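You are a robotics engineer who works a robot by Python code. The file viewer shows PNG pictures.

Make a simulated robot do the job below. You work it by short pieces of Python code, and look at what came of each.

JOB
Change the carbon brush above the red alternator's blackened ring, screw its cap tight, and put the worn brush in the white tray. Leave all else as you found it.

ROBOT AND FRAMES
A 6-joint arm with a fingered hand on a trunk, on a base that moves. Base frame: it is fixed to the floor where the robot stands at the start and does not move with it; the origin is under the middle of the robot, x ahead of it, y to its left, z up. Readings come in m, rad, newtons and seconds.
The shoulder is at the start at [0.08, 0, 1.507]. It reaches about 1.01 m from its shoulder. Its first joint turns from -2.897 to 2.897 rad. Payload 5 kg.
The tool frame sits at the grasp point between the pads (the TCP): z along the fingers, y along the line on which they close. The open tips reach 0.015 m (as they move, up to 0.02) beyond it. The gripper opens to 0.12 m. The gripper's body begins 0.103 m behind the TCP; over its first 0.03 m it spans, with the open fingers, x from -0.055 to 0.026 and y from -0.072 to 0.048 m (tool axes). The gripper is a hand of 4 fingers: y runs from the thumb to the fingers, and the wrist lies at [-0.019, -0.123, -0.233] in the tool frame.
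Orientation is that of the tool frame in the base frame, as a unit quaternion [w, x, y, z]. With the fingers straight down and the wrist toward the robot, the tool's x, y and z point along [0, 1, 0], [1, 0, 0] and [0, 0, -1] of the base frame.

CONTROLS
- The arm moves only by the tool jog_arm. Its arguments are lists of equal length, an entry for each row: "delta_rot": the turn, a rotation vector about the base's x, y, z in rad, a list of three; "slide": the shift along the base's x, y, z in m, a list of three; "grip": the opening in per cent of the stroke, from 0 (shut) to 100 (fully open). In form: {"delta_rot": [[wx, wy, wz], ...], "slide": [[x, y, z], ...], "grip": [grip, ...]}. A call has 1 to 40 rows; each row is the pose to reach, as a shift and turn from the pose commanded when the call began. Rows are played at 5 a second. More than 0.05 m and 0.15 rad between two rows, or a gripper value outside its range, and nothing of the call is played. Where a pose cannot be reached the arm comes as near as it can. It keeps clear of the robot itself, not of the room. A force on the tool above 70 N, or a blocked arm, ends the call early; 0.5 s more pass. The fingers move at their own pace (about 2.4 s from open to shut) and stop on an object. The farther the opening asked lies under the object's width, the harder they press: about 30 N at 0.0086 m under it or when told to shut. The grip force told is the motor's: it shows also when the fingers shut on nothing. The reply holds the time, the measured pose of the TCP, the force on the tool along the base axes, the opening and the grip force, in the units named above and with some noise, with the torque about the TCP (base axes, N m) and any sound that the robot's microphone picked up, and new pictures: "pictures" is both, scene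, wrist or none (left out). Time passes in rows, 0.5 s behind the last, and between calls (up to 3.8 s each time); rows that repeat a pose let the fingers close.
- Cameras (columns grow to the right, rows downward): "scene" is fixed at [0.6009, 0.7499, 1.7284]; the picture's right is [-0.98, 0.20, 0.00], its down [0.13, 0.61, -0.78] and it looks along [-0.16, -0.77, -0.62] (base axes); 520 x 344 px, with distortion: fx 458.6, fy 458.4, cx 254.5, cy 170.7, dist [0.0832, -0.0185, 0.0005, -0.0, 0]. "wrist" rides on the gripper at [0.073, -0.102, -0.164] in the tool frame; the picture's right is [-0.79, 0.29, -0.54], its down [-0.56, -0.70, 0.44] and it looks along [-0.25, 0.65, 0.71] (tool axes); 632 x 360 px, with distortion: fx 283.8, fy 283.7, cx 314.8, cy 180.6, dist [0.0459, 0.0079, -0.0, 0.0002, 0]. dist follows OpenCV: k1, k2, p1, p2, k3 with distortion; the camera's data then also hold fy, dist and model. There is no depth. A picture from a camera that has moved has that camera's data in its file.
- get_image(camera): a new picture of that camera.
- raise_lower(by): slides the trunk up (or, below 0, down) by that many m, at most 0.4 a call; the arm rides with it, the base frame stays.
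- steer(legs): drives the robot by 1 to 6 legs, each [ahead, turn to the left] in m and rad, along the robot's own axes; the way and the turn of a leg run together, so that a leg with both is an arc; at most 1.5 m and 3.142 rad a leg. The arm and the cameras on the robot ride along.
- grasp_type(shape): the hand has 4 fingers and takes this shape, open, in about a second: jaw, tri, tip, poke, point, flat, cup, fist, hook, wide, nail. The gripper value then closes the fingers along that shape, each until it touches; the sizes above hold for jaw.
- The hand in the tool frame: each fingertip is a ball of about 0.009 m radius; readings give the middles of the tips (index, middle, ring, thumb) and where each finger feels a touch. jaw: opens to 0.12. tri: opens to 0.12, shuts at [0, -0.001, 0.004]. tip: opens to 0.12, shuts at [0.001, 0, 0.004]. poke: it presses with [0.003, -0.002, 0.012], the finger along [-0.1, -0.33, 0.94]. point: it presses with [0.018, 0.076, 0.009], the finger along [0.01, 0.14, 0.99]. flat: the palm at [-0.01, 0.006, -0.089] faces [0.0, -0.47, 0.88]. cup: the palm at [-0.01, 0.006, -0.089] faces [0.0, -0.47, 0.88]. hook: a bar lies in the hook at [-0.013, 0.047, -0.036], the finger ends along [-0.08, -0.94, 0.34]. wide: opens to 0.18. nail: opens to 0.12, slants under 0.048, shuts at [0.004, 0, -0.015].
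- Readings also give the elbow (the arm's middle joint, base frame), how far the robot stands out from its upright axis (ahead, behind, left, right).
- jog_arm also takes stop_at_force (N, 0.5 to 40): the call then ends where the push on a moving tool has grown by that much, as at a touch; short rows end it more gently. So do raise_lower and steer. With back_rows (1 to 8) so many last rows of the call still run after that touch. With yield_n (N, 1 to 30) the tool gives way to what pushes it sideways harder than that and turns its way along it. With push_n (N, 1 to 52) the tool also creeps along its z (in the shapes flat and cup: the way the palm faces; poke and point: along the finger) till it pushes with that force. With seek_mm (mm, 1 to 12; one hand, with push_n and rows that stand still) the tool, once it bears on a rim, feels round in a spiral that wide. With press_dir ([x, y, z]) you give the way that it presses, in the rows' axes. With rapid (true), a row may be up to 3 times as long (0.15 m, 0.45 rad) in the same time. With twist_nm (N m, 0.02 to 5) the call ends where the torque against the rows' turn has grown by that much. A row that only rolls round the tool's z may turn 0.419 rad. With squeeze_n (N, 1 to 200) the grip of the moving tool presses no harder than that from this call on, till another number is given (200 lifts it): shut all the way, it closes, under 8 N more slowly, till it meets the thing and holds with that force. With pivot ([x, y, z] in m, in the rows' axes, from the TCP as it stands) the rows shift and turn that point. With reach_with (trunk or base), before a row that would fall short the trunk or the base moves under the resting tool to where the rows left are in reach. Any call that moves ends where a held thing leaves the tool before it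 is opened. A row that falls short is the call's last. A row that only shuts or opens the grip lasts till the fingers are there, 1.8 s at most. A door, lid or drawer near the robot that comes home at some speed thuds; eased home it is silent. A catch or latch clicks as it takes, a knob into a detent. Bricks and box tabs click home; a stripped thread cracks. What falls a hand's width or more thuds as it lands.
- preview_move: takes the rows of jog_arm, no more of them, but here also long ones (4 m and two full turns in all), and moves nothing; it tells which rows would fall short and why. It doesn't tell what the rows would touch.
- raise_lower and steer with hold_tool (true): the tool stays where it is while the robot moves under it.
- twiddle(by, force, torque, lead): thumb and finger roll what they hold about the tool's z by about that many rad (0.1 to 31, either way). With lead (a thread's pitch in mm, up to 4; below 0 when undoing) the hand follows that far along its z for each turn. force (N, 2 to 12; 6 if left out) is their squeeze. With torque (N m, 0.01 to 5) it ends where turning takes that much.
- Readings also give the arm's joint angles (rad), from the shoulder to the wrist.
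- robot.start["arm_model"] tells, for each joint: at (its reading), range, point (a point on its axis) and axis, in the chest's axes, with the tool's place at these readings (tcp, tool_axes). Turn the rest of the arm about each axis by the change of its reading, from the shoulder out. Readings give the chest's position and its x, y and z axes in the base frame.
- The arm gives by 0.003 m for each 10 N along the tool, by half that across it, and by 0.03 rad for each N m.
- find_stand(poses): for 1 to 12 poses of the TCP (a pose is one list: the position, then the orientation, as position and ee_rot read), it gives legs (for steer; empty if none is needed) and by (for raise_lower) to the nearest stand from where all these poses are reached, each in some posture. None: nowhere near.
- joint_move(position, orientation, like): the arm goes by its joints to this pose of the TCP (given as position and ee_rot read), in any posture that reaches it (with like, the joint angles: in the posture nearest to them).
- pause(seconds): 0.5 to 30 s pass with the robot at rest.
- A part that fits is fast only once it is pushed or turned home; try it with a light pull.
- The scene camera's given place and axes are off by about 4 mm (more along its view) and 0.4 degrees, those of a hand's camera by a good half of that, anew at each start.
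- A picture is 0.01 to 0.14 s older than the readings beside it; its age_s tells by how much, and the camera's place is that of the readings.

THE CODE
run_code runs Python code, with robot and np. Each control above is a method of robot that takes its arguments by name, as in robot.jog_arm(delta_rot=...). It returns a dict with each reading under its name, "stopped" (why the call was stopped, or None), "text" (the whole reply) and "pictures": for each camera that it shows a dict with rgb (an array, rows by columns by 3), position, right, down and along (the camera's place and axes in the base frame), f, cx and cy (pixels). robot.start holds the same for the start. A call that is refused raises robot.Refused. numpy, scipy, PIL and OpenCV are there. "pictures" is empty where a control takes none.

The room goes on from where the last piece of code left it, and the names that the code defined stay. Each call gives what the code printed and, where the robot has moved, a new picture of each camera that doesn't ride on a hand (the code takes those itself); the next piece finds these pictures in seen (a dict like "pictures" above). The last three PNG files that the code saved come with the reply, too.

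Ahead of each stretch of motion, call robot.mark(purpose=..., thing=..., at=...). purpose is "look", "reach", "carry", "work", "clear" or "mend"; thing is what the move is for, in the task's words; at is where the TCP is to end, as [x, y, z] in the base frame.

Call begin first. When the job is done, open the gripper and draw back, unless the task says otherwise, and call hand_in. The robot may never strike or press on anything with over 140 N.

Request:
begin()

```text
The code runs in /workdir/runs/start0.
time_s: 0.0
position: [0.4657, -0.3046, 1.1641]
ee_rot: [-0.001, 0.707, 0.708, 0.0]
wrist_force: [0.0, 0.2, 0.3]
ft_torque: [-0.02, -0.02, -0.03]
width: 0.1195
finger_force: 0.1
shape: jaw
fingertips: [[0.0085, 0.0677, 0.0041], [-0.0137, 0.0691, 0.0048], [-0.0368, 0.0688, -0.0006], [0.0002, -0.0692, 0.0024]]
joint angles: [0.892, 0.377, 0.0, 2.131, 0.543, -2.005, -0.532]
elbow: [0.1981, -0.1439, 1.1435]
trunk travel left (down, up): [-0.786, 0.054]
robot x, y, heading: [-0.0003, 0.0005, -0.0]
stands out: [0.558, 0.296, 0.338, 0.38]
chest position: [-0.0003, -0.0001, 1.509]
chest axes: [[1.0, 0.0, -0.0001], [0.0, 1.0, 0.0001], [0.0001, -0.0001, 1.0]]
at 0 s; pictures: scene
```

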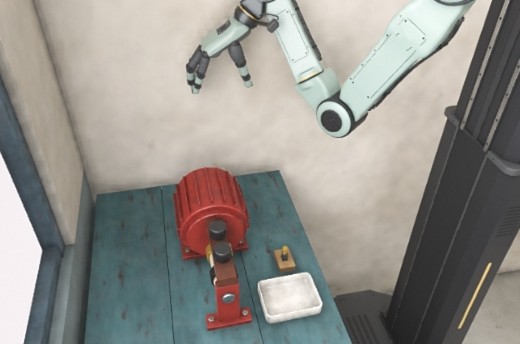

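```python
import numpy as np, cv2
from PIL import Image
print({k:(v if k not in('pictures',) else None) for k,v in robot.start.items()})
s=robot.get_image(camera='scene'); w=robot.get_image(camera='wrist')
print(s.keys())
for nm,r in (('scene',s),('wrist',w)):
    p=r['pictures'][nm]
    print({k:v for k,v in p.items() if k!='rgb'})
S=s['pictures']['scene']; W=w['pictures']['wrist']
Image.fromarray(S['rgb']).crop((150,150,350,344)).resize((1200,1164),Image.BICUBIC).save('s.png')
Image.fromarray(W['rgb']).resize((1264,720),Image.BICUBIC).save('w.png')
```

```text
{'stopped': None, 'text': 'time_s: 0.0\nposition: [0.4657, -0.3046, 1.1641]\nee_rot: [-0.001, 0.707, 0.708, 0.0]\nwrist_force: [0.0, 0.2, 0.3]\nft_torque: [-0.02, -0.02, -0.03]\nwidth: 0.1195\nfinger_force: 0.1\nshape: jaw\nfingertips: [[0.0085, 0.0677, 0.0041], [-0.0137, 0.0691, 0.0048], [-0.0368, 0.0688, -0.0006], [0.0002, -0.0692, 0.0024]]\njoint angles: [0.892, 0.377, 0.0, 2.131, 0.543, -2.005, -0.532]\nelbow: [0.1981, -0.1439, 1.1435]\ntrunk travel left (down, up): [-0.786, 0.054]\nrobot x, y, heading: [-0.0003, 0.0005, -0.0]\nstands out: [0.558, 0.296, 0.338, 0.38]\nchest position: [-0.0003, -0.0001, 1.509]\nchest axes: [[1.0, 0.0, -0.0001], [0.0, 1.0, 0.0001], [0.0001, -0.0001, 1.0]]', 'time_s': 0.0, 'position': [0.4657, -0.3046, 1.1641], 'ee_rot': [-0.001, 0.707, 0.708, 0.0], 'wrist_force': [0.0, 0.2, 0.3], 'ft_torque': [-0.02, -0.02, -0.03], 'width': 0.1195, 'finger_force': 0.1, 'shape': 'jaw', 'fingertips': [[0.0085, 0.0677, 0.0041], [-0.0137, 0.0691, 0.0048], [-0.0368, 0.0688, -0.0006], [0.0002, -0.0692, 0.0024]], 'joint angles': [0.892, 0.377, 0.0, 2.131, 0.543, -2.005, -0.532], 'elbow': [0.1981, -0.1439, 1.1435], 'trunk travel left (down, up)': [-0.786, 0.054], 'robot x, y, heading': [-0.0003, 0.0005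, -0.0], 'stands out': [0.558, 0.296, 0.338, 0.38], 'chest position': [-0.0003, -0.0001, 1.509], 'chest axes': [[1.0, 0.0, -0.0001], [0.0, 1.0, 0.0001], [0.0001, -0.0001, 1.0]], 'pictures': None, 'arm_model': {'at': [0.89117, 0.37786, 0.0, 2.13035, 0.54262, -2.00556, -0.5318], 'range': [[-2.86234, 2.86234], [-1.15192, 2.16421], [0.0, 0.0], [0.03491, 2.56563], [-2.86234, 2.86234], [-2.00713, 2.00713], [-3.00197, 3.00197]], 'point': [[0.0799, 0.0002, 0.1021], [0.0799, 0.0002, -0.0029], [0.1082, -0.0349, -0.1164], [0.1969, -0.1447, -0.367], [0.257, -0.219, -0.3022], [0.3429, -0.3254, -0.1159], [0.385, -0.3253, -0.1719]], 'axis': [[0.0001, -0.0001, -1.0], [-0.7778, -0.6285, 0.0], [0.0, 0.0, 0.0], [-0.7778, -0.6285, 0.0], [0.3719, -0.4602, 0.8061], [-0.4045, -0.862, -0.3055], [0.6012, 0.0012, -0.7991]], 'slides': [False, False, False, False, False, False, False], 'tcp': [0.4657, -0.3057, -0.349], 'tool_axes': [[-0.001, 1.0, 0.0008], [1.0, 0.001, -0.0008], [-0.0008, 0.0008, -1.0]]}}
dict_keys(['stopped', 'text', 'taken', 'pictures'])
{'position': array([0.6009, 0.7499, 1.7284]), 'right': array([-0.9788,  0.2047,  0.    ]), 'down': array([ 0.1275,  0.6096, -0.7824]), 'along': array([-0.1601, -0.7658, -0.6228]), 'f': 458.6, 'cx': 254.5, 'cy': 170.7, 'fy': 458.4, 'dist': array([ 0.0832, -0.0185,  0.0005, -0.    ,  0.    ]), 'model': 'radial', 'age_s': 0.044}
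{'position': array([ 0.3657, -0.2338,  1.3267]), 'right': array([ 0.2908, -0.7902,  0.5396]), 'down': array([-0.7007, -0.5598, -0.4422]), 'along': array([ 0.6515, -0.2495, -0.7164]), 'f': 283.8, 'cx': 314.8, 'cy': 180.6, 'fy': 283.7, 'dist': array([ 0.0459,  0.0079, -0.    ,  0.0002,  0.    ]), 'model': 'radial', 'age_s': 0.039}
at 0 s; pictures: s.png, w.png
```

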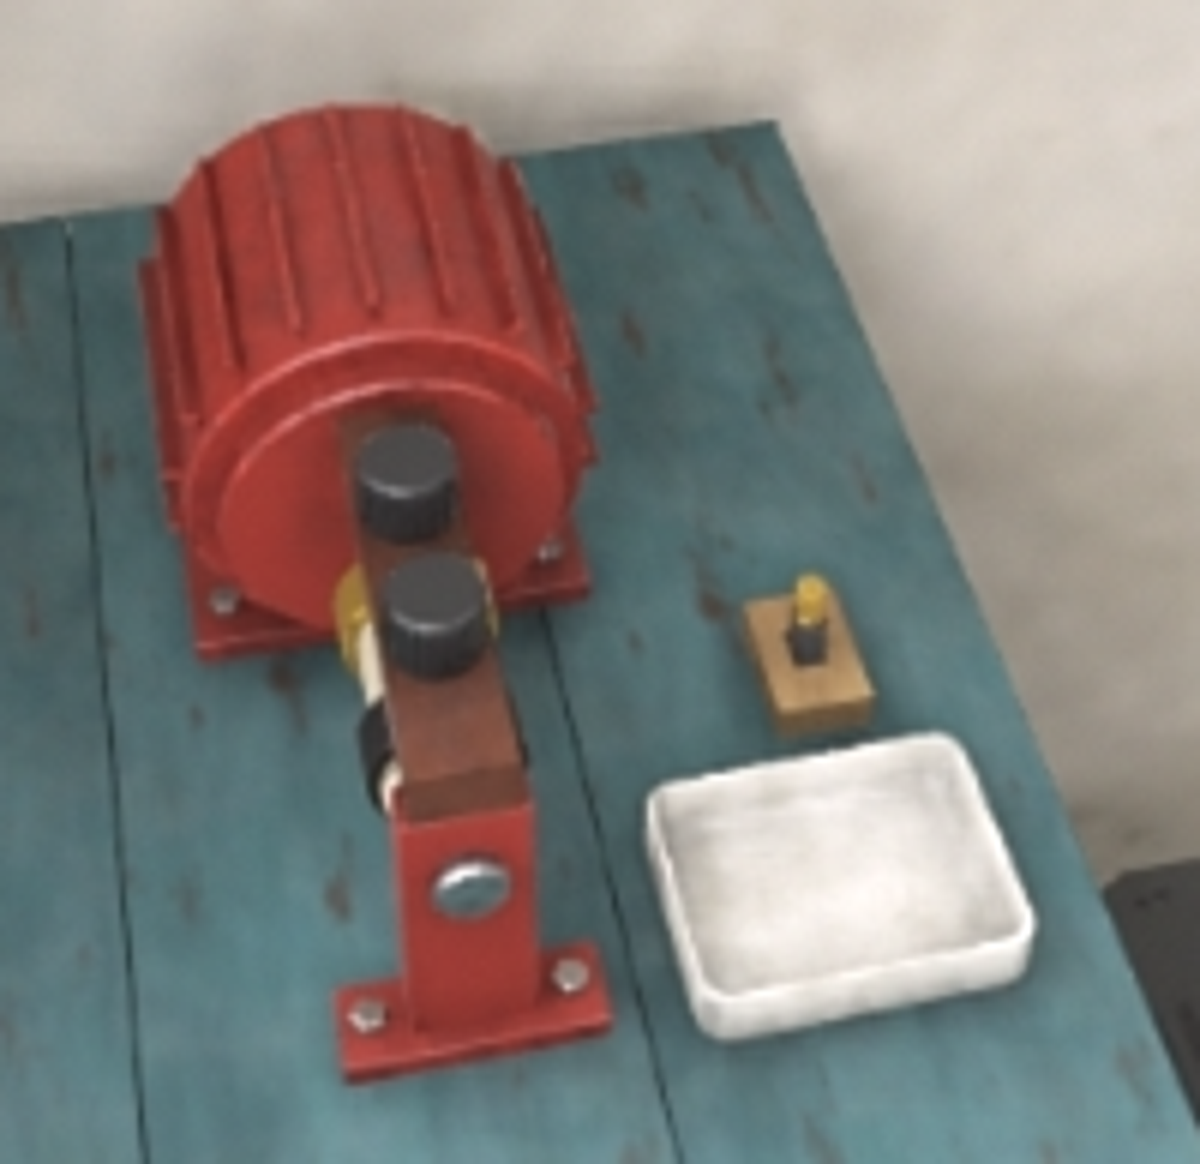

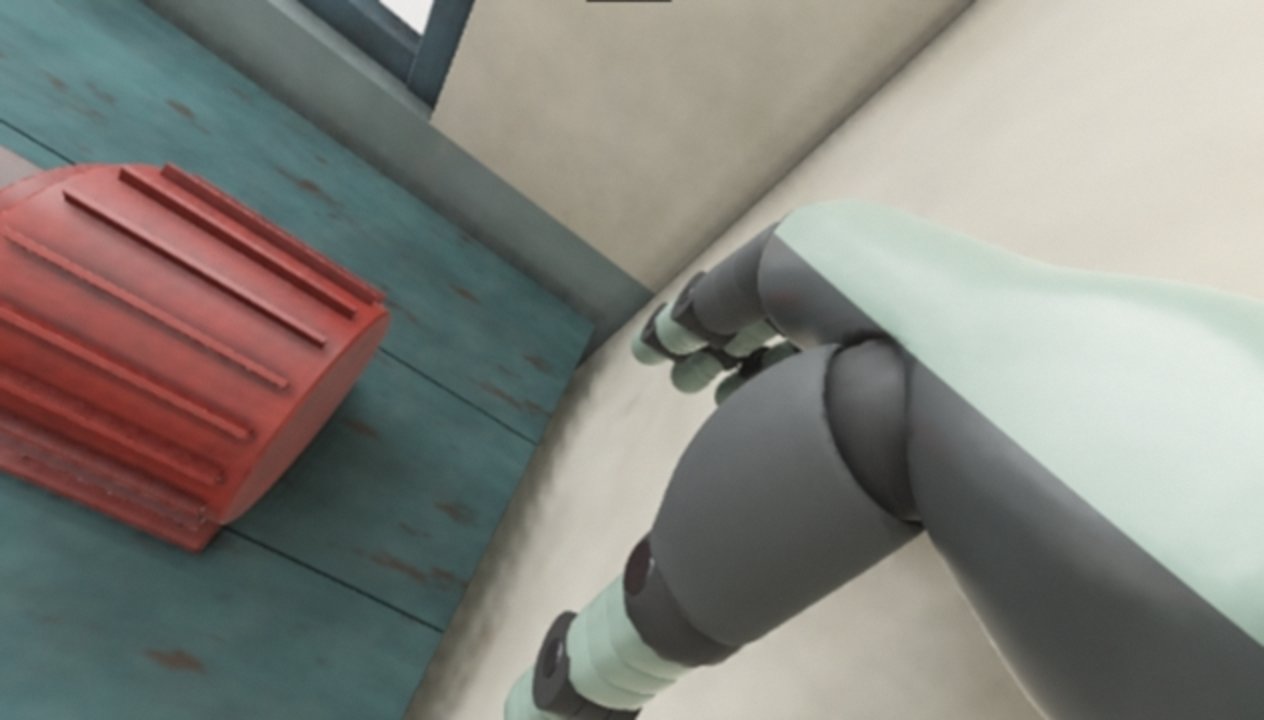

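```python
from scipy.spatial.transform import Rotation as Rot
def Kmat(c): return np.array([[c['f'],0,c['cx']],[0,c.get('fy',c['f']),c['cy']],[0,0,1.]])
def Rc(c):
    M=np.array([c['right'],c['down'],c['along']],float); u,_,vt=np.linalg.svd(M); return u@vt
def ray(c,u,v):
    n=cv2.undistortPoints(np.array([[[u,v]]],float),Kmat(c),np.array(c['dist'],float))[0,0]
    d=Rc(c).T@np.array([n[0],n[1],1.]); return np.array(c['position'],float),d/np.linalg.norm(d)
def proj(c,P):
    P=np.atleast_2d(np.array(P,float)); q=(P-c['position'])@Rc(c).T
    o,_=cv2.projectPoints(q,np.zeros(3),np.zeros(3),Kmat(c),np.array(c['dist'],float)); return o[:,0,:].squeeze()
def onz(c,u,v,z):
    o,d=ray(c,u,v); return o+d*(z-o[2])/d[2]
def tri(*obs):
    A=np.zeros((3,3));b=np.zeros(3);rs=[]
    for c,u,v in obs:
        o,d=ray(c,u,v);M=np.eye(3)-np.outer(d,d);A+=M;b+=M@o;rs.append((o,M))
    P=np.linalg.solve(A,b); return P,[round(float(np.linalg.norm(M@(P-o))),4) for o,M in rs]
def crop(c,box,k,name,rgb=None):
    im=Image.fromarray(c['rgb'] if rgb is None else rgb).crop(box); im=im.resize((im.width*k,im.height*k),Image.BICUBIC); im.save(name)
def avg(cam,n=8):
    ps=[robot.get_image(camera=cam)['pictures'][cam] for _ in range(n)]
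    c=dict(ps[-1]); c['rgb']=np.mean([p['rgb'].astype(float) for p in ps],0).round().astype(np.uint8)
    c['position']=np.mean([p['position'] for p in ps],0)
    for k in('right','down','along'): c[k]=np.mean([p[k] for p in ps],0)
    return c
np.set_printoptions(precision=4,suppress=True)
S0=avg('scene'); W0=avg('wrist')
print(tri((S0,97,193.5),(W0,297,162)))
crop(S0,(190,210,310,340),9,'s.png')
crop(W0,(0,40,320,300),4,'w.png')
for z in (0.70,0.75,0.8):
    print(z,onz(S0,97,193.5,z),onz(S0,279,170,z))
```

```text
(array([ 0.8438, -0.3495,  0.8228]), [0.0029, 0.0029])
0.7 [ 0.8794 -0.5027  0.7   ] [ 0.2492 -0.5005  0.7   ]
0.75 [ 0.8659 -0.4418  0.75  ] [ 0.2663 -0.4398  0.75  ]
0.8 [ 0.8523 -0.3809  0.8   ] [ 0.2834 -0.379   0.8   ]
at 0 s; pictures: s.png, w.png
```

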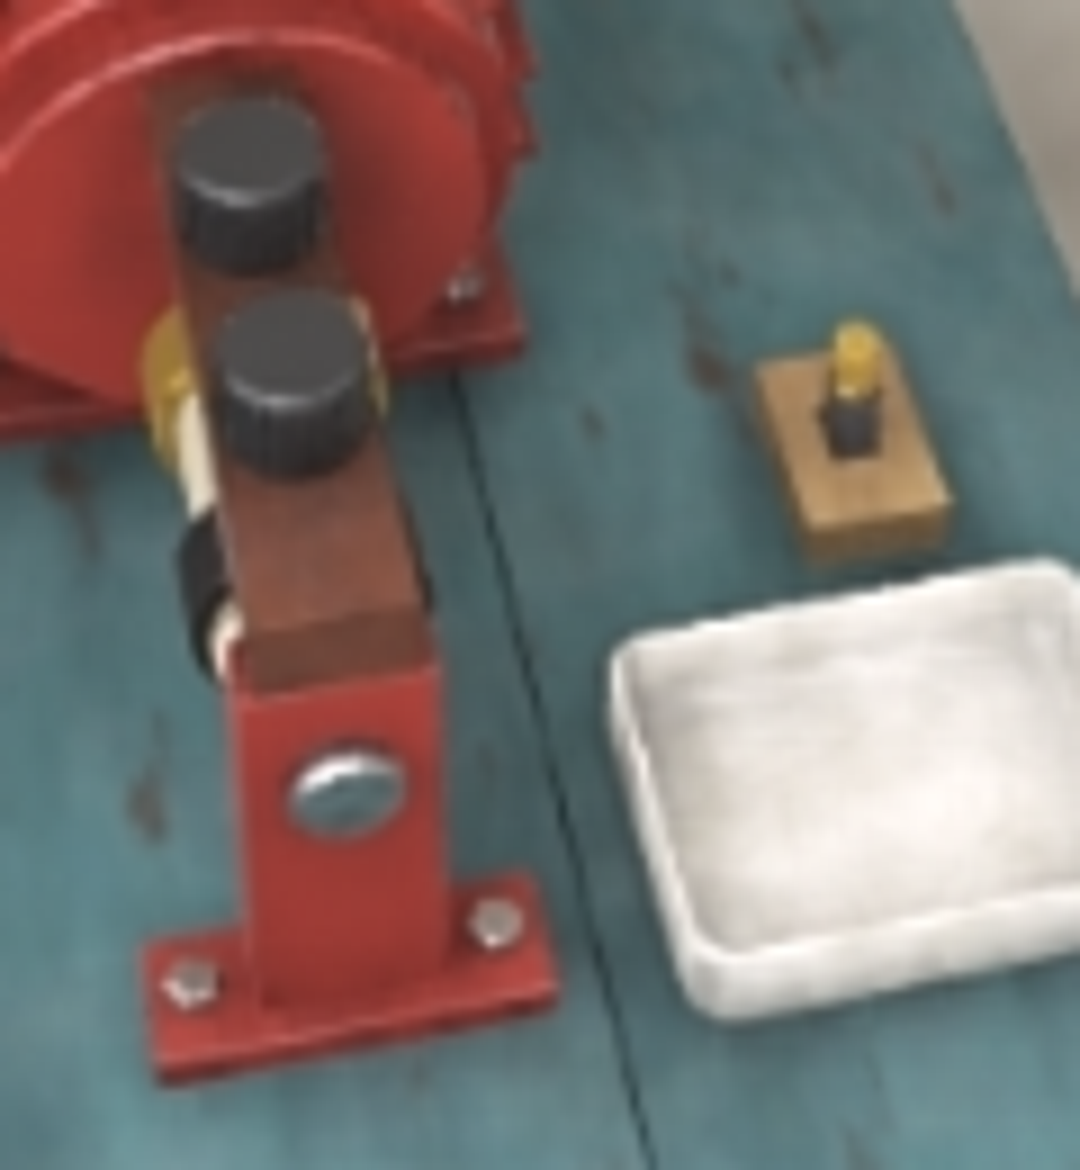

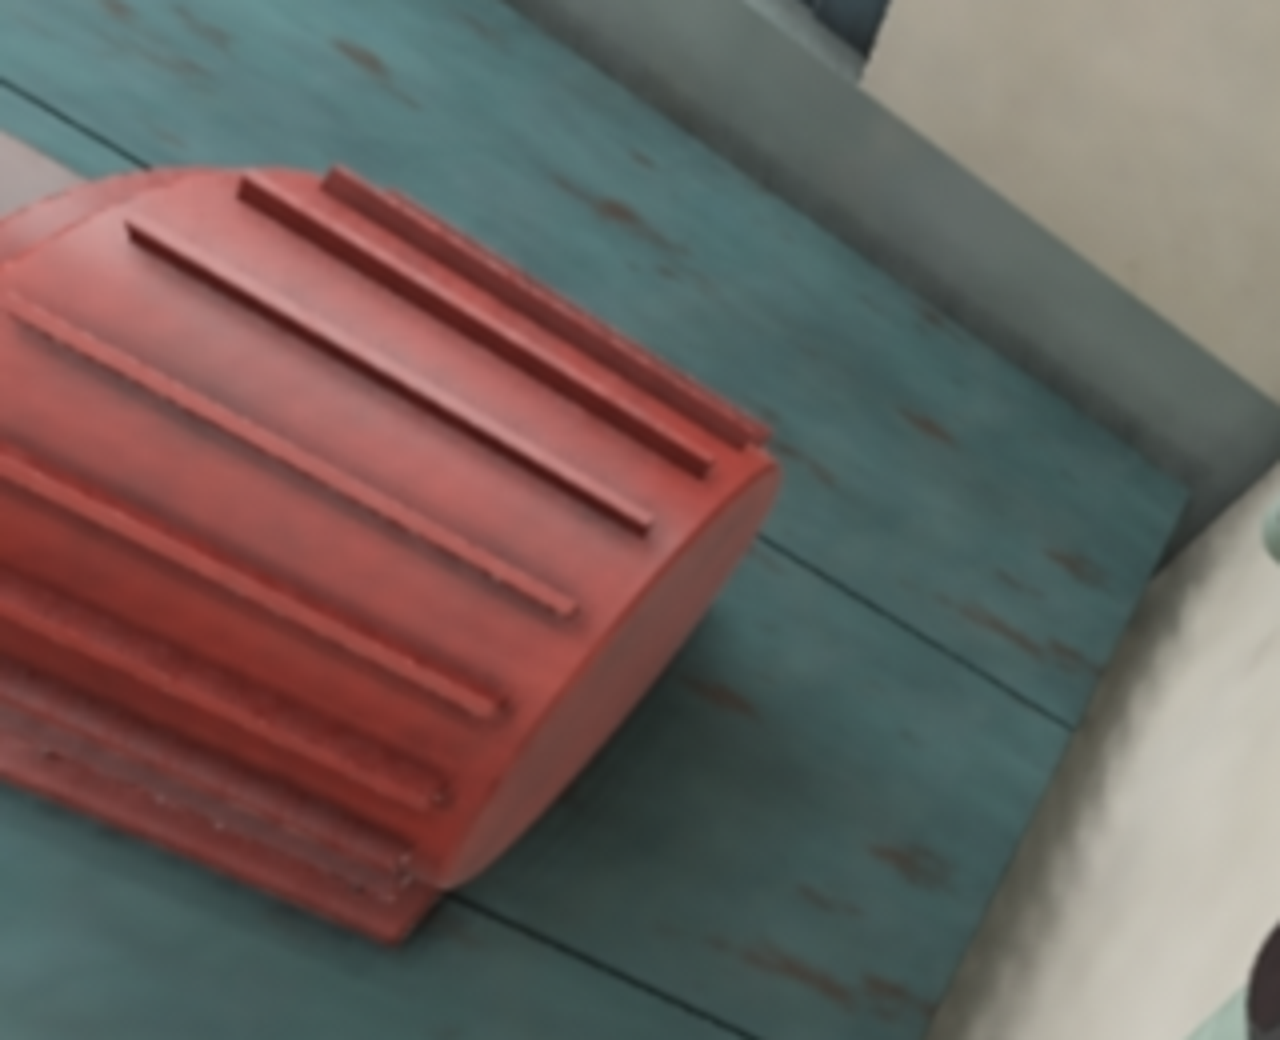

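```python
def sc(x,y): return 190+x/9-0.5,210+y/9-0.5
print(tri((S0,161,185),(W0,1075/4-.5,40+730/4-.5)))
zt=0.822
for n,p in dict(bpFL=(160,1085),bpFR=(557,1000),blkFL=(812,565),blkFR=(945,540),trayFL=(715,1022)).items(): print(n,onz(S0,*sc(*p),zt))
for n,p in dict(a=(145,945),b=(530,875),c=(555,975),d=(158,1060),pl=(262,1008),pr=(447,968)).items(): print(n,onz(S0,*sc(*p),zt+0.01))
for z in (0.94,0.96,0.98,1.0,1.02):
    print(z,'capN',onz(S0,*sc(293,350),z),'capF',onz(S0,*sc(252,153),z),'bar',onz(S0,*sc(245,640),z),onz(S0,*sc(425,607),z))
for n,p in dict(a=(755,365),b=(890,342),c=(950,497),d=(808,527),br=(855,452)).items(): print(n,onz(S0,*sc(*p),zt+0.02))
for z in (0.87,0.88,0.89,0.9): print(onz(S0,*sc(857,338),z))
for p in ((257.5,281.5),(308,273),(322.5,303),(267,316)): print(onz(S0,*p,zt+0.025))
```

```text
(array([ 0.6591, -0.3519,  0.8224]), [0.0021, 0.0021])
bpFL [0.5841 0.1634 0.822 ]
bpFR [0.4848 0.1608 0.822 ]
blkFL [0.3894 0.0432 0.822 ]
blkFR [0.3512 0.0422 0.822 ]
trayFL [0.4478 0.1747 0.822 ]
a [0.5832 0.1309 0.832 ]
b [0.4857 0.1311 0.832 ]
c [0.4852 0.1604 0.832 ]
d [0.5839 0.1632 0.832 ]
pl [0.5573 0.1544 0.832 ]
pr [0.511 0.153 0.832]
0.94 capN [0.5283 0.0427 0.94  ] capF [ 0.5286 -0.028   0.94  ] bar [0.5526 0.1292 0.94  ] [0.5097 0.1285 0.94  ]
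0.96 capN [0.5301 0.0606 0.96  ] capF [ 0.5304 -0.0082  0.96  ] bar [0.5539 0.1449 0.96  ] [0.512  0.1443 0.96  ]
0.98 capN [0.532  0.0786 0.98  ] capF [0.5323 0.0115 0.98  ] bar [0.5551 0.1607 0.98  ] [0.5143 0.16   0.98  ]
1.0 capN [0.5338 0.0965 1.    ] capF [0.5341 0.0312 1.    ] bar [0.5563 0.1764 1.    ] [0.5166 0.1758 1.    ]
1.02 capN [0.5356 0.1144 1.02  ] capF [0.5359 0.051  1.02  ] bar [0.5575 0.1921 1.02  ] [0.5189 0.1916 1.02  ]
a [ 0.3923 -0.0129  0.842 ]
b [ 0.3527 -0.0135  0.842 ]
c [0.3514 0.0439 0.842 ]
d [0.3919 0.0461 0.842 ]
br [0.3728 0.0234 0.842 ]
[0.3691 0.0074 0.87  ]
[0.3718 0.016  0.88  ]
[0.3745 0.0247 0.89  ]
[0.3772 0.0333 0.9   ]
[0.4533 0.0783 0.847 ]
[0.3293 0.0784 0.847 ]
[0.3224 0.1655 0.847 ]
[0.4522 0.1729 0.847 ]
at 0 s; pictures: none, as the robot has not moved
```

```python
for y in (0.158,): 
    o,d=ray(S0,*sc(346,795)); print('shaft end',o+d*(y-o[1])/d[1])
for nm,p in (('black',(178,570)),('yellow',(142,372))):
    for z in (0.91,0.92,0.93): print(nm,onz(S0,*sc(*p),z))
p0=np.array(robot.start['position'])
def pv(target,yaw,p0=p0):
    d=np.array(target)-p0
    r=robot.preview_move(delta_rot=[[0,0,0],[0,0,yaw]],slide=[list(d),list(d)],grip=[60,60]); return r
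print(pv([0.534,0.10,0.995],0))
for yaw in (-2,-1.5,-1,-0.5,0.5,1,1.5,2):
    print(yaw,pv([0.534,0.10,0.995],yaw)['text'])
for t in ([0.372,0.02,0.87],[0.39,0.125,0.85],[0.42,-0.08,0.835],[0.534,0.1,1.1]):
    print(t,pv(t,0)['text'])
```

```text
shaft end [0.5342 0.158  0.9145]
black [0.5641 0.081  0.91  ]
black [0.5645 0.0892 0.92  ]
black [0.565  0.0973 0.93  ]
yellow [0.5651 0.0151 0.91  ]
yellow [0.5655 0.0241 0.92  ]
yellow [0.5659 0.033  0.93  ]
{'stopped': None, 'text': 'every row is in reach\nfingertips at the last pose, as now bent (base frame): [[0.602, 0.107, 0.989], [0.603, 0.085, 0.988], [0.603, 0.063, 0.993], [0.465, 0.099, 0.991]]', 'every row is in reach': '', 'fingertips at the last pose, as now bent (base frame)': [[0.602, 0.107, 0.989], [0.603, 0.085, 0.988], [0.603, 0.063, 0.993], [0.465, 0.099, 0.991]], 'pictures': {}}
-2 would fall short: row 2 (row 2: joint 5 at its end (1 is at the shoulder); short by 0.002 m and 0.733 rad; no clear posture reaches the last pose from here; it does with the tool turned by [0.175, -0.489, 0.0] rad about the base axes; with reach_with the robot looks for a place from which the rows are in reach)
fingertips at the last pose, as now bent (base frame): [[0.513, 0.034, 0.989], [0.493, 0.042, 0.988], [0.473, 0.051, 0.993], [0.563, 0.162, 0.991]]
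-1.5 would fall short: row 2 (row 2: joint 5 at its end (1 is at the shoulder); short by 0.001 m and 0.262 rad; no clear posture reaches the last pose from here; it does with the base -0.1 m ahead and 0.0 to the left; it does with the tool turned by [0.192, -0.175, 0.0] rad about the base axes; with reach_with the robot looks for a place from which the rows are in reach)
fingertips at the last pose, as now bent (base frame): [[0.547, 0.032, 0.989], [0.525, 0.029, 0.988], [0.503, 0.027, 0.993], [0.529, 0.168, 0.991]]
-1 every row is in reach
fingertips at the last pose, as now bent (base frame): [[0.578, 0.046, 0.989], [0.56, 0.033, 0.988], [0.541, 0.021, 0.993], [0.497, 0.157, 0.991]]
-0.5 every row is in reach
fingertips at the last pose, as now bent (base frame): [[0.598, 0.073, 0.989], [0.588, 0.054, 0.988], [0.577, 0.034, 0.993], [0.473, 0.132, 0.991]]
0.5 every row is in reach
fingertips at the last pose, as now bent (base frame): [[0.59, 0.138, 0.989], [0.601, 0.12, 0.988], [0.612, 0.1, 0.993], [0.474, 0.066, 0.991]]
1 every row is in reach
fingertips at the last pose, as now bent (base frame): [[0.564, 0.16, 0.989], [0.583, 0.149, 0.988], [0.602, 0.137, 0.993], [0.497, 0.041, 0.991]]
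1.5 every row is in reach
fingertips at the last pose, as now bent (base frame): [[0.531, 0.167, 0.989], [0.553, 0.167, 0.988], [0.575, 0.165, 0.993], [0.529, 0.03, 0.991]]
2 would fall short: row 2 (row 2: joint 5 at its end (1 is at the shoulder); short by 0.001 m and 0.227 rad; the last pose is in reach with the trunk moved by 0.05 m; with reach_with the robot looks for a place from which the rows are in reach)
fingertips at the last pose, as now bent (base frame): [[0.498, 0.157, 0.989], [0.518, 0.167, 0.988], [0.538, 0.177, 0.993], [0.563, 0.036, 0.991]]
[0.372, 0.02, 0.87] would fall short: row 1, 2 (row 1: the arm would meet the robot's body; short by 0.18 m and 0.0 rad; no clear posture reaches the last pose from here; it does with the base -0.1 m ahead and 0.0 to the left; it does with the tool turned by [0.0, 0.524, 0.0] rad about the base axes; with reach_with the robot looks for a place from which the rows are in reach)
fingertips at the last pose, as now bent (base frame): [[0.44, 0.027, 0.864], [0.441, 0.005, 0.863], [0.441, -0.017, 0.868], [0.303, 0.019, 0.866]]
[0.39, 0.125, 0.85] would fall short: row 1, 2 (row 1: the arm would meet the robot's body; short by 0.254 m and 0.0 rad; no clear posture reaches the last pose from here; it does with the base -0.1 m ahead and 0.0 to the left; it does with the tool turned by [0.0, 0.262, 0.0] rad about the base axes; with reach_with the robot looks for a place from which the rows are in reach)
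fingertips at the last pose, as now bent (base frame): [[0.458, 0.132, 0.844], [0.459, 0.11, 0.843], [0.459, 0.088, 0.848], [0.321, 0.124, 0.846]]
[0.42, -0.08, 0.835] would fall short: row 1, 2 (row 1: the arm would meet the robot's body; short by 0.064 m and 0.0 rad; the last pose is in reach with the trunk moved by -0.2 m; with reach_with the robot looks for a place from which the rows are in reach)
fingertips at the last pose, as now bent (base frame): [[0.488, -0.073, 0.829], [0.489, -0.095, 0.828], [0.489, -0.117, 0.833], [0.351, -0.081, 0.831]]
[0.534, 0.1, 1.1] every row is in reach
fingertips at the last pose, as now bent (base frame): [[0.602, 0.107, 1.094], [0.603, 0.085, 1.093], [0.603, 0.063, 1.098], [0.465, 0.099, 1.096]]
at 0 s; pictures: scene
```

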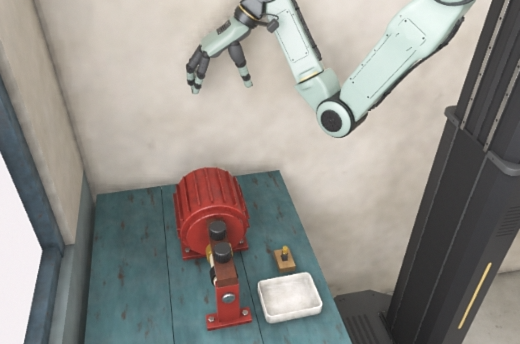

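```python
R0=np.array([[0,1,0],[1,0,0],[0,0,-1.]])
def Ryaw(a): return Rot.from_rotvec([0,0,a]).as_matrix()@R0
def quat(R):
    x,y,z,w=Rot.from_matrix(R).as_quat(); return [float(w),float(x),float(y),float(z)]
def pose(p,a=0): return [float(v) for v in p]+quat(Ryaw(a))
for a in (-0.8,0,0.8,1.57):
    P=[pose([0.534,0.10,0.99],a),pose([0.534,0.10,1.1],a),pose([0.372,0.02,0.87],a),pose([0.372,0.02,1.0],a),pose([0.39,0.125,0.85],a),pose([0.42,-0.08,0.835],a)]
    print(a,robot.find_stand(poses=P)['text'])
am=robot.start['arm_model']
AT=np.array(am['at']);RG=np.array(am['range']);PT=np.array(am['point']);AX=np.array(am['axis'])
def fk(q):
    R=np.eye(3);t=np.zeros(3);pts=[]
    for i in range(7):
        pts.append(R@PT[i]+t)
        if i==2: continue
        Ri=Rot.from_rotvec(AX[i]/np.linalg.norm(AX[i])*(q[i]-AT[i])).as_matrix()
        t=t+R@(PT[i]-Ri@PT[i]);R=R@Ri
    return R@np.array(am['tcp'])+t,R@np.array(am['tool_axes']).T,np.array(pts)
from scipy.optimize import least_squares
IDX=[0,1,3,4,5,6]
def ik(p,R,chest,q0=AT):
    def f(x):
        q=np.zeros(7);q[IDX]=x;a,b,_=fk(q)
        return np.r_[a+chest-p,0.3*Rot.from_matrix(b@R.T).as_rotvec()]
    r=least_squares(f,np.clip(np.array(q0)[IDX],RG[IDX,0]+1e-4,RG[IDX,1]-1e-4),bounds=(RG[IDX,0],RG[IDX,1]))
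    q=np.zeros(7);q[IDX]=r.x;return q,np.linalg.norm(r.fun)
for bx,bz in ((0,1.509),(-0.1,1.509),(-0.15,1.509),(-0.15,1.4),(-0.2,1.4)):
    print('chest',bx,bz)
    for p in ([0.534,0.10,1.1],[0.534,0.10,0.99],[0.372,0.02,0.87],[0.39,0.125,0.85]):
        ch=np.array([bx,0,bz]);q,e=ik(np.array(p),R0,ch);print('  ',p,q.round(2),round(e,4),'elbow',(fk(q)[2][3]+ch).round(2))
```

```text
-0.8 legs: [[-0.075, 0.0]]
by: 0.0
0 legs: [[-0.075, 0.0]]
by: -0.1
0.8 legs: [[-0.075, 0.0]]
by: 0.0
1.57 legs: None
by: None
chest 0 1.509
   [0.534, 0.1, 1.1] [-0.24  0.11  0.    2.3  -0.15 -1.78  0.16] 0.0 elbow [0.16 0.02 1.11]
   [0.534, 0.1, 0.99] [-0.24 -0.04  0.    2.1  -0.14 -1.43  0.21] 0.0 elbow [0.1  0.01 1.1 ]
   [0.372, 0.02, 0.87] [-0.   -0.53  0.    2.12 -0.   -0.95  0.  ] 0.0 elbow [-0.09 -0.    1.13]
   [0.39, 0.125, 0.85] [-0.51 -0.41  0.    1.99 -0.35 -1.03  0.61] 0.0 elbow [-0.03 -0.06  1.12]
chest -0.1 1.509
   [0.534, 0.1, 1.1] [-0.18  0.31  0.    2.   -0.11 -1.68  0.14] 0.0 elbow [0.14 0.03 1.13]
   [0.534, 0.1, 0.99] [-0.18  0.19  0.    1.82 -0.11 -1.37  0.17] 0.0 elbow [0.09 0.02 1.11]
   [0.372, 0.02, 0.87] [-0.   -0.27  0.    1.96 -0.   -1.04  0.  ] 0.0 elbow [-0.09 -0.    1.1 ]
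   [0.39, 0.125, 0.85] [-0.35 -0.18  0.    1.82 -0.24 -1.04  0.41] 0.0 elbow [-0.05 -0.01  1.1 ]
chest -0.15 1.509
   [0.534, 0.1, 1.1] [-0.17  0.41  0.    1.84 -0.1  -1.61  0.13] 0.0 elbow [0.13 0.03 1.15]
   [0.534, 0.1, 0.99] [-0.17  0.3   0.    1.66 -0.1  -1.32  0.16] 0.0 elbow [0.09 0.03 1.13]
   [0.372, 0.02, 0.87] [-0.   -0.15  0.    1.85 -0.   -1.05  0.  ] 0.0 elbow [-0.09  0.    1.1 ]
   [0.39, 0.125, 0.85] [-0.3  -0.07  0.    1.71 -0.21 -1.03  0.36] 0.0 elbow [-0.06  0.    1.1 ]
chest -0.15 1.4
   [0.534, 0.1, 1.1] [-0.17  0.59  0.    1.93 -0.1  -1.88  0.1 ] 0.0 elbow [0.18 0.04 1.08]
   [0.534, 0.1, 0.99] [-0.17  0.41  0.    1.84 -0.1  -1.61  0.13] 0.0 elbow [0.13 0.03 1.04]
   [0.372, 0.02, 0.87] [-0.   -0.1   0.    2.13 -0.   -1.38  0.  ] 0.0 elbow [-0.07  0.    0.99]
   [0.39, 0.125, 0.85] [-0.3  -0.04  0.    2.   -0.19 -1.34  0.29] 0.0 elbow [-0.05  0.01  0.99]
chest -0.2 1.4
   [0.534, 0.1, 1.1] [-0.15  0.67  0.    1.75 -0.09 -1.78  0.1 ] 0.0 elbow [0.16 0.04 1.1 ]
   [0.534, 0.1, 0.99] [-0.15  0.52  0.    1.65 -0.09 -1.53  0.12] 0.0 elbow [0.11 0.04 1.06]
   [0.372, 0.02, 0.87] [-0.    0.02  0.    2.   -0.   -1.37  0.  ] 0.0 elbow [-0.07  0.    0.99]
   [0.39, 0.125, 0.85] [-0.27  0.08  0.    1.87 -0.16 -1.32  0.26] 0.0 elbow [-0.05  0.02  0.99]
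at 0 s; pictures: scene
```

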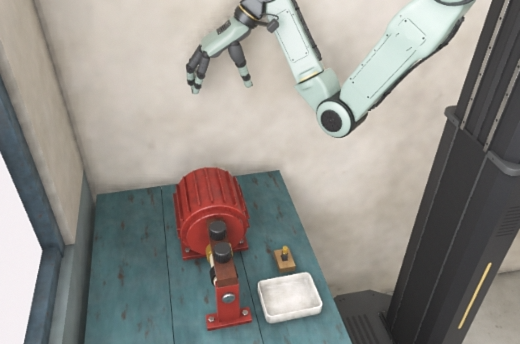

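```python
def show(r,keys=('stopped','time_s','position','ee_rot','wrist_force','ft_torque','width','finger_force','fingertips','joint angles','chest position')):
    print(r['text'])
robot.mark(purpose='reach',thing='cap above the blackened ring',at=[0.534,0.10,1.08])
r=robot.steer(legs=[[-0.16,0.0]]); show(r)
r=robot.grasp_type(shape='tip'); show(r)
W1=avg('wrist',4); crop(W1,(0,0,632,360),2,'w.png')
```

```text
time_s: 1.9
position: [0.3043, -0.3077, 1.166]
ee_rot: [0.0, 0.707, 0.707, 0.0]
wrist_force: [-0.2, 0.2, 0.4]
ft_torque: [0.0, -0.03, 0.02]
width: 0.1196
finger_force: 0.0
shape: jaw
fingertips: [[0.0085, 0.0677, 0.0041], [-0.0137, 0.0691, 0.0048], [-0.0368, 0.0688, -0.0006], [0.0002, -0.0692, 0.0024]]
joint angles: [0.892, 0.382, 0.0, 2.131, 0.545, -2.011, -0.529]
elbow: [0.0396, -0.1465, 1.1425]
trunk travel left (down, up): [-0.786, 0.054]
robot x, y, heading: [-0.1628, 0.0013, -0.006]
stands out: [0.556, 0.296, 0.338, 0.381]
chest position: [-0.1615, 0.0005, 1.5104]
chest axes: [[1.0, -0.0014, 0.0015], [0.0014, 1.0, 0.0001], [-0.0015, -0.0001, 1.0]]
time_s: 2.8
position: [0.3059, -0.3067, 1.167]
ee_rot: [-0.002, 0.708, 0.706, 0.0]
wrist_force: [-0.7, -0.5, -0.5]
ft_torque: [0.0, 0.03, -0.01]
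width: 0.1161
finger_force: 0.2
shape: tip
fingertips: [[0.0002, 0.0641, 0.0046], [-0.0118, -0.0044, -0.0504], [-0.0338, -0.0091, -0.0636], [-0.0003, -0.0696, 0.0019]]
joint angles: [0.892, 0.384, 0.0, 2.133, 0.545, -2.014, -0.527]
elbow: [0.038, -0.1465, 1.1445]
trunk travel left (down, up): [-0.786, 0.054]
robot x, y, heading: [-0.1627, 0.0013, -0.006]
stands out: [0.542, 0.296, 0.338, 0.381]
chest position: [-0.1597, 0.0011, 1.5098]
chest axes: [[1.0, -0.0014, -0.0002], [0.0014, 1.0, 0.0002], [0.0002, -0.0002, 1.0]]
at 3 s; pictures: scene, w.png
```

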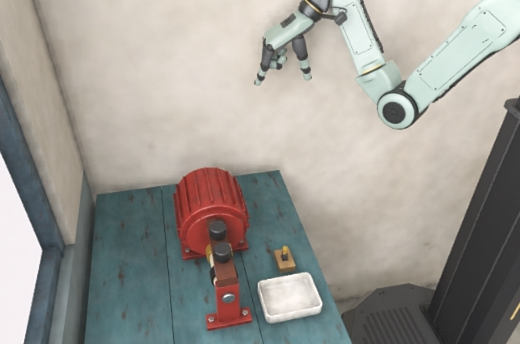

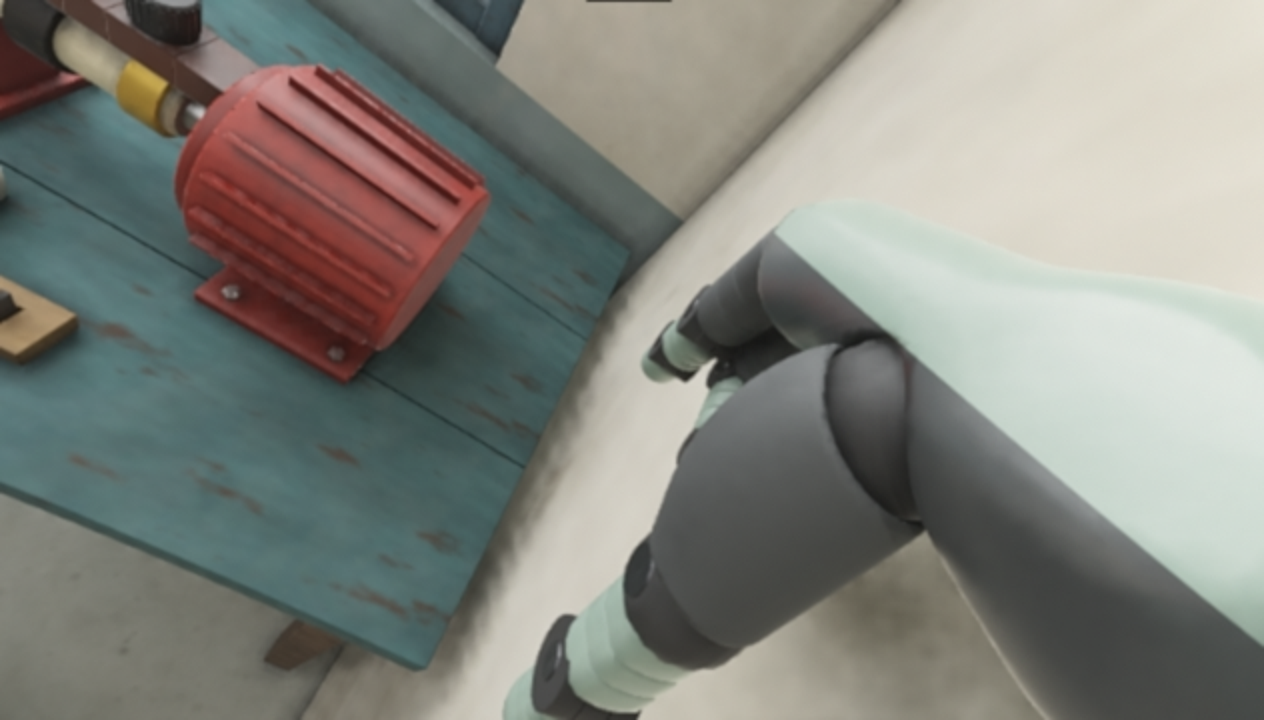

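```python
last=r
def Rq(q): return Rot.from_quat([q[1],q[2],q[3],q[0]]).as_matrix()
def brief(r):
    ks=['stopped','time_s','position','ee_rot','wrist_force','ft_torque','width','finger_force']
    print('; '.join(f"{k}={r.get(k)}" for k in ks))
    for line in r['text'].split('\n'):
        k=line.split(':')[0]
        if k not in ks+['shape','elbow','trunk travel left (down, up)','robot x, y, heading','stands out','chest axes','chest position']: print('   ',line)
def path_rows(pts,R_to,g_to,p_from,R_from,g_from,step=0.035,rstep=0.12,nmin=2):
    P=np.array([p_from]+[np.array(p,float) for p in pts])
    # polyline, corners rounded
    if len(P)>2:
        for _ in range(3):
            Q=[P[0]]
            for i in range(len(P)-1):
                a,b=P[i],P[i+1];L=np.linalg.norm(b-a);f=min(0.25,0.015/max(L,1e-9))
                if i>0:Q.append(a+f*(b-a))
                if i<len(P)-2:Q.append(b-f*(b-a))
            Q.append(P[-1]);P=np.array(Q)
    s=np.r_[0,np.cumsum(np.linalg.norm(np.diff(P,axis=0),axis=1))]
    rv=Rot.from_matrix(R_to@R_from.T).as_rotvec()
    n=int(max(nmin,np.ceil(1.3*s[-1]/step),np.ceil(1.3*np.linalg.norm(rv)/rstep)))
    t=np.arange(1,n+1)/n; u=0.45*t+0.55*(3*t**2-2*t**3)
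    sl=np.array([np.interp(u*s[-1],s,P[:,k]) for k in range(3)]).T-p_from
    return dict(delta_rot=[list(map(float,rv*x)) for x in u],slide=[list(map(float,x)) for x in sl],grip=[float(g_to)]*n)
G=[100.]
def go(pts,yaw=0.,grip=None,step=0.035,R=None,nmin=2,**kw):
    global last
    if np.ndim(pts)==1: pts=[pts]
    g=G[0] if grip is None else grip
    rows=path_rows(pts,Ryaw(yaw) if R is None else R,g,np.array(last['position']),Rq(last['ee_rot']),G[0],step,nmin=nmin)
    last=robot.jog_arm(**rows,**kw);G[0]=g;brief(last);return last
def rel(slides,grip=None,rots=None,**kw):
    global last
    g=G[0] if grip is None else grip
    n=len(slides)
    last=robot.jog_arm(slide=[list(map(float,s)) for s in slides],delta_rot=[[0,0,0]]*n if rots is None else [list(map(float,s)) for s in rots],grip=[float(g)]*n,**kw);G[0]=g;brief(last);return last
go([0.455,0.0,1.09],grip=55)
W2=avg('wrist',6); crop(W2,(0,0,632,360),2,'w.png')
```

```text
stopped=None; time_s=6.5; position=[0.4538, -0.0003, 1.0861]; ee_rot=[-0.001, 0.707, 0.707, 0.001]; wrist_force=[0.2, 0.0, 0.5]; ft_torque=[0.01, 0.01, 0.02]; width=0.066; finger_force=0.0
    fingertips: [[0.0002, 0.0414, 0.0054], [-0.0118, -0.0037, -0.0551], [-0.0336, -0.0093, -0.0648], [0.0, -0.0425, 0.0041]]
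    joint angles: [0.049, 0.234, 0.0, 2.065, 0.031, -1.655, -0.037]
    joints allow a turn about the tool's z of: [1.222, -1.222]
at 6 s; pictures: scene, w.png
```

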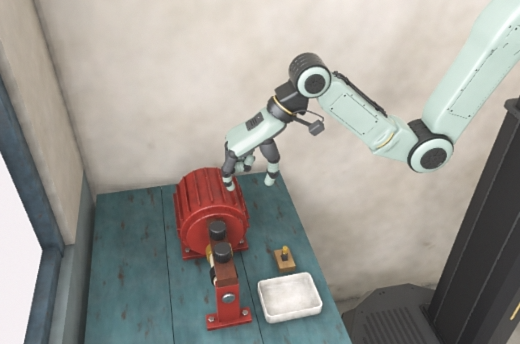

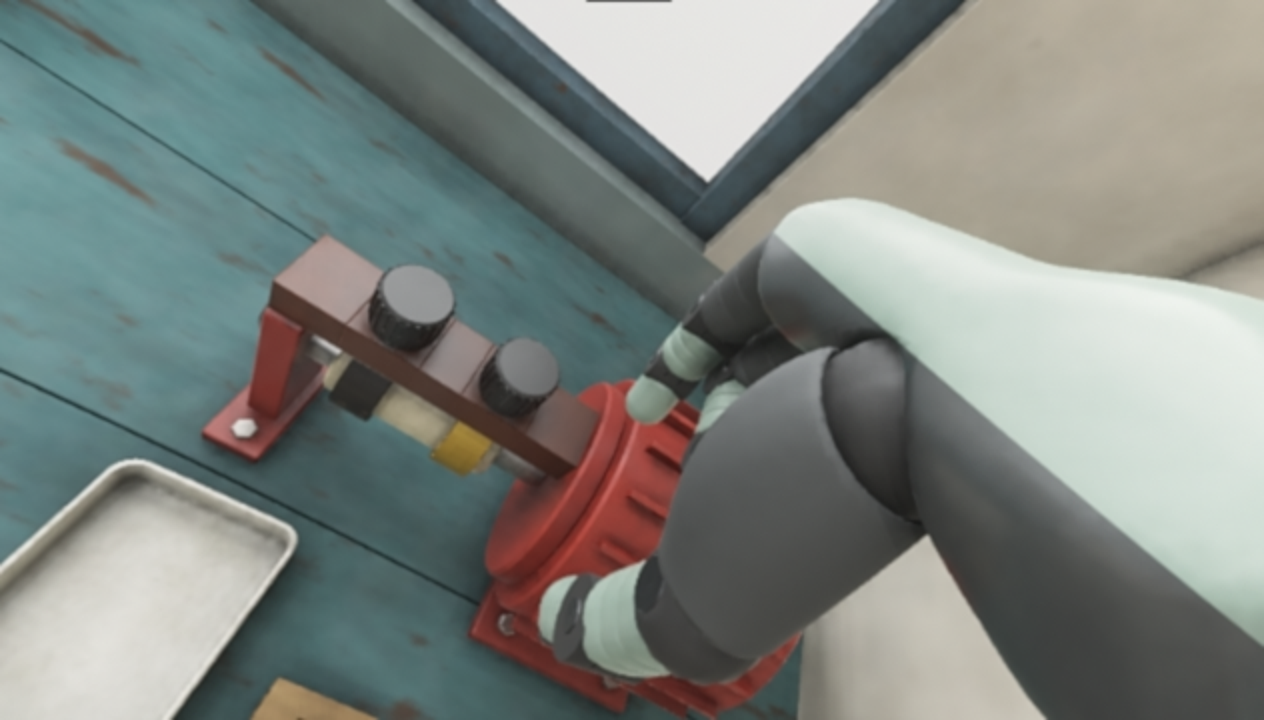

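```python
crop(W2,(90,105,310,245),6,'w.png')
S2=avg('scene',6)
def w2(x,y): return x/2-.5,y/2-.5
print('capN',tri((S0,*sc(293,350)),(W2,*w2(417,294))))
print('capF',tri((S0,*sc(252,153)),(W2,*w2(527,366))))
print('bar c1',tri((S0,*sc(245,640)),(W2,*w2(327,236))))
print('bar c2',tri((S0,*sc(425,607)),(W2,*w2(273,280))))
print('bolt',tri((S0,*sc(495,920)),(W2,*w2(244,428))))
print('blk',tri((S0,*sc(755,365)),(W1,*w2(78,318))))
print('blk',tri((S0,*sc(890,342)),(W1,*w2(20,352))))
print('tbl',tri((S0,279,170),(W1,*w2(424,664))))
```

```text
capN (array([0.5339, 0.103 , 1.0065]), [0.0008, 0.0008])
capF (array([0.5343, 0.0385, 1.0065]), [0.0007, 0.0007])
bar c1 (array([0.5544, 0.1589, 0.9771]), [0.0006, 0.0006])
bar c2 (array([0.514 , 0.1592, 0.9788]), [0.0002, 0.0002])
bolt (array([0.4963, 0.1485, 0.8401]), [0.0017, 0.0017])
blk (array([ 0.3893, -0.0158,  0.8373]), [0.0022, 0.0022])
blk (array([ 0.3512, -0.0146,  0.8401]), [0.0011, 0.0011])
tbl (array([ 0.2891, -0.3518,  0.8212]), [0.0019, 0.0019])
at 6 s; pictures: w.png
```

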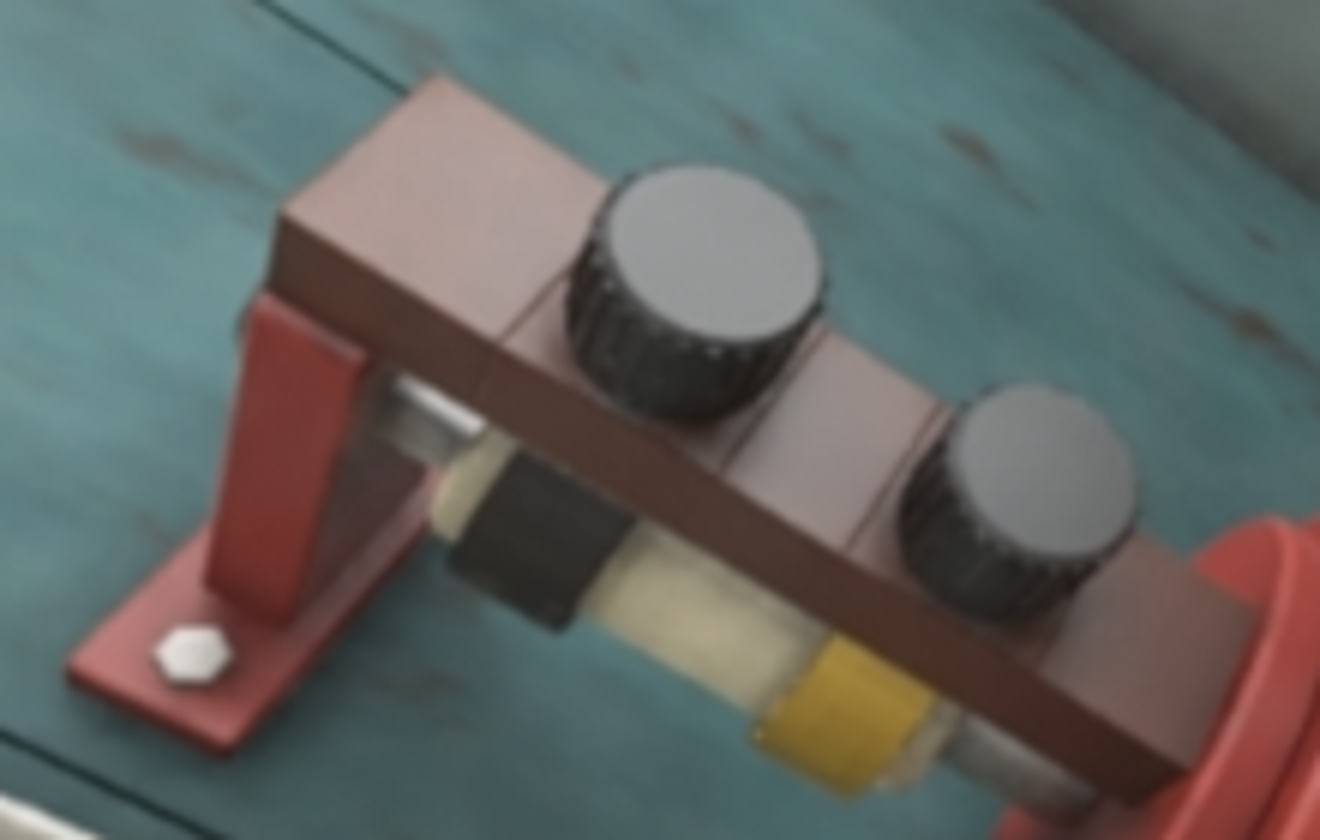

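```python
robot.mark(purpose='reach',thing='cap above the blackened ring',at=[0.534,0.103,0.999])
go([[0.534,0.103,1.065],[0.534,0.103,1.035]],grip=46)
W3=avg('wrist',6); S3=avg('scene',4)
crop(W3,(220,150,420,340),6,'w.png'); crop(S3,(170,160,290,290),8,'s.png')
```

```text
stopped=None; time_s=8.3; position=[0.5334, 0.1048, 1.037]; ee_rot=[0.002, 0.707, 0.707, 0.0]; wrist_force=[-0.6, 0.1, 0.4]; ft_torque=[0.03, -0.02, -0.02]; width=0.0553; finger_force=0.0
    fingertips: [[0.0, 0.036, 0.0048], [-0.0118, -0.0037, -0.0551], [-0.0332, -0.0077, -0.064], [0.001, -0.0377, 0.0033]]
    joint angles: [-0.173, 0.36, 0.0, 1.702, -0.106, -1.422, 0.152]
    joints allow a turn about the tool's z of: [1.571, -2.269]
at 8 s; pictures: scene, w.png, s.png
```

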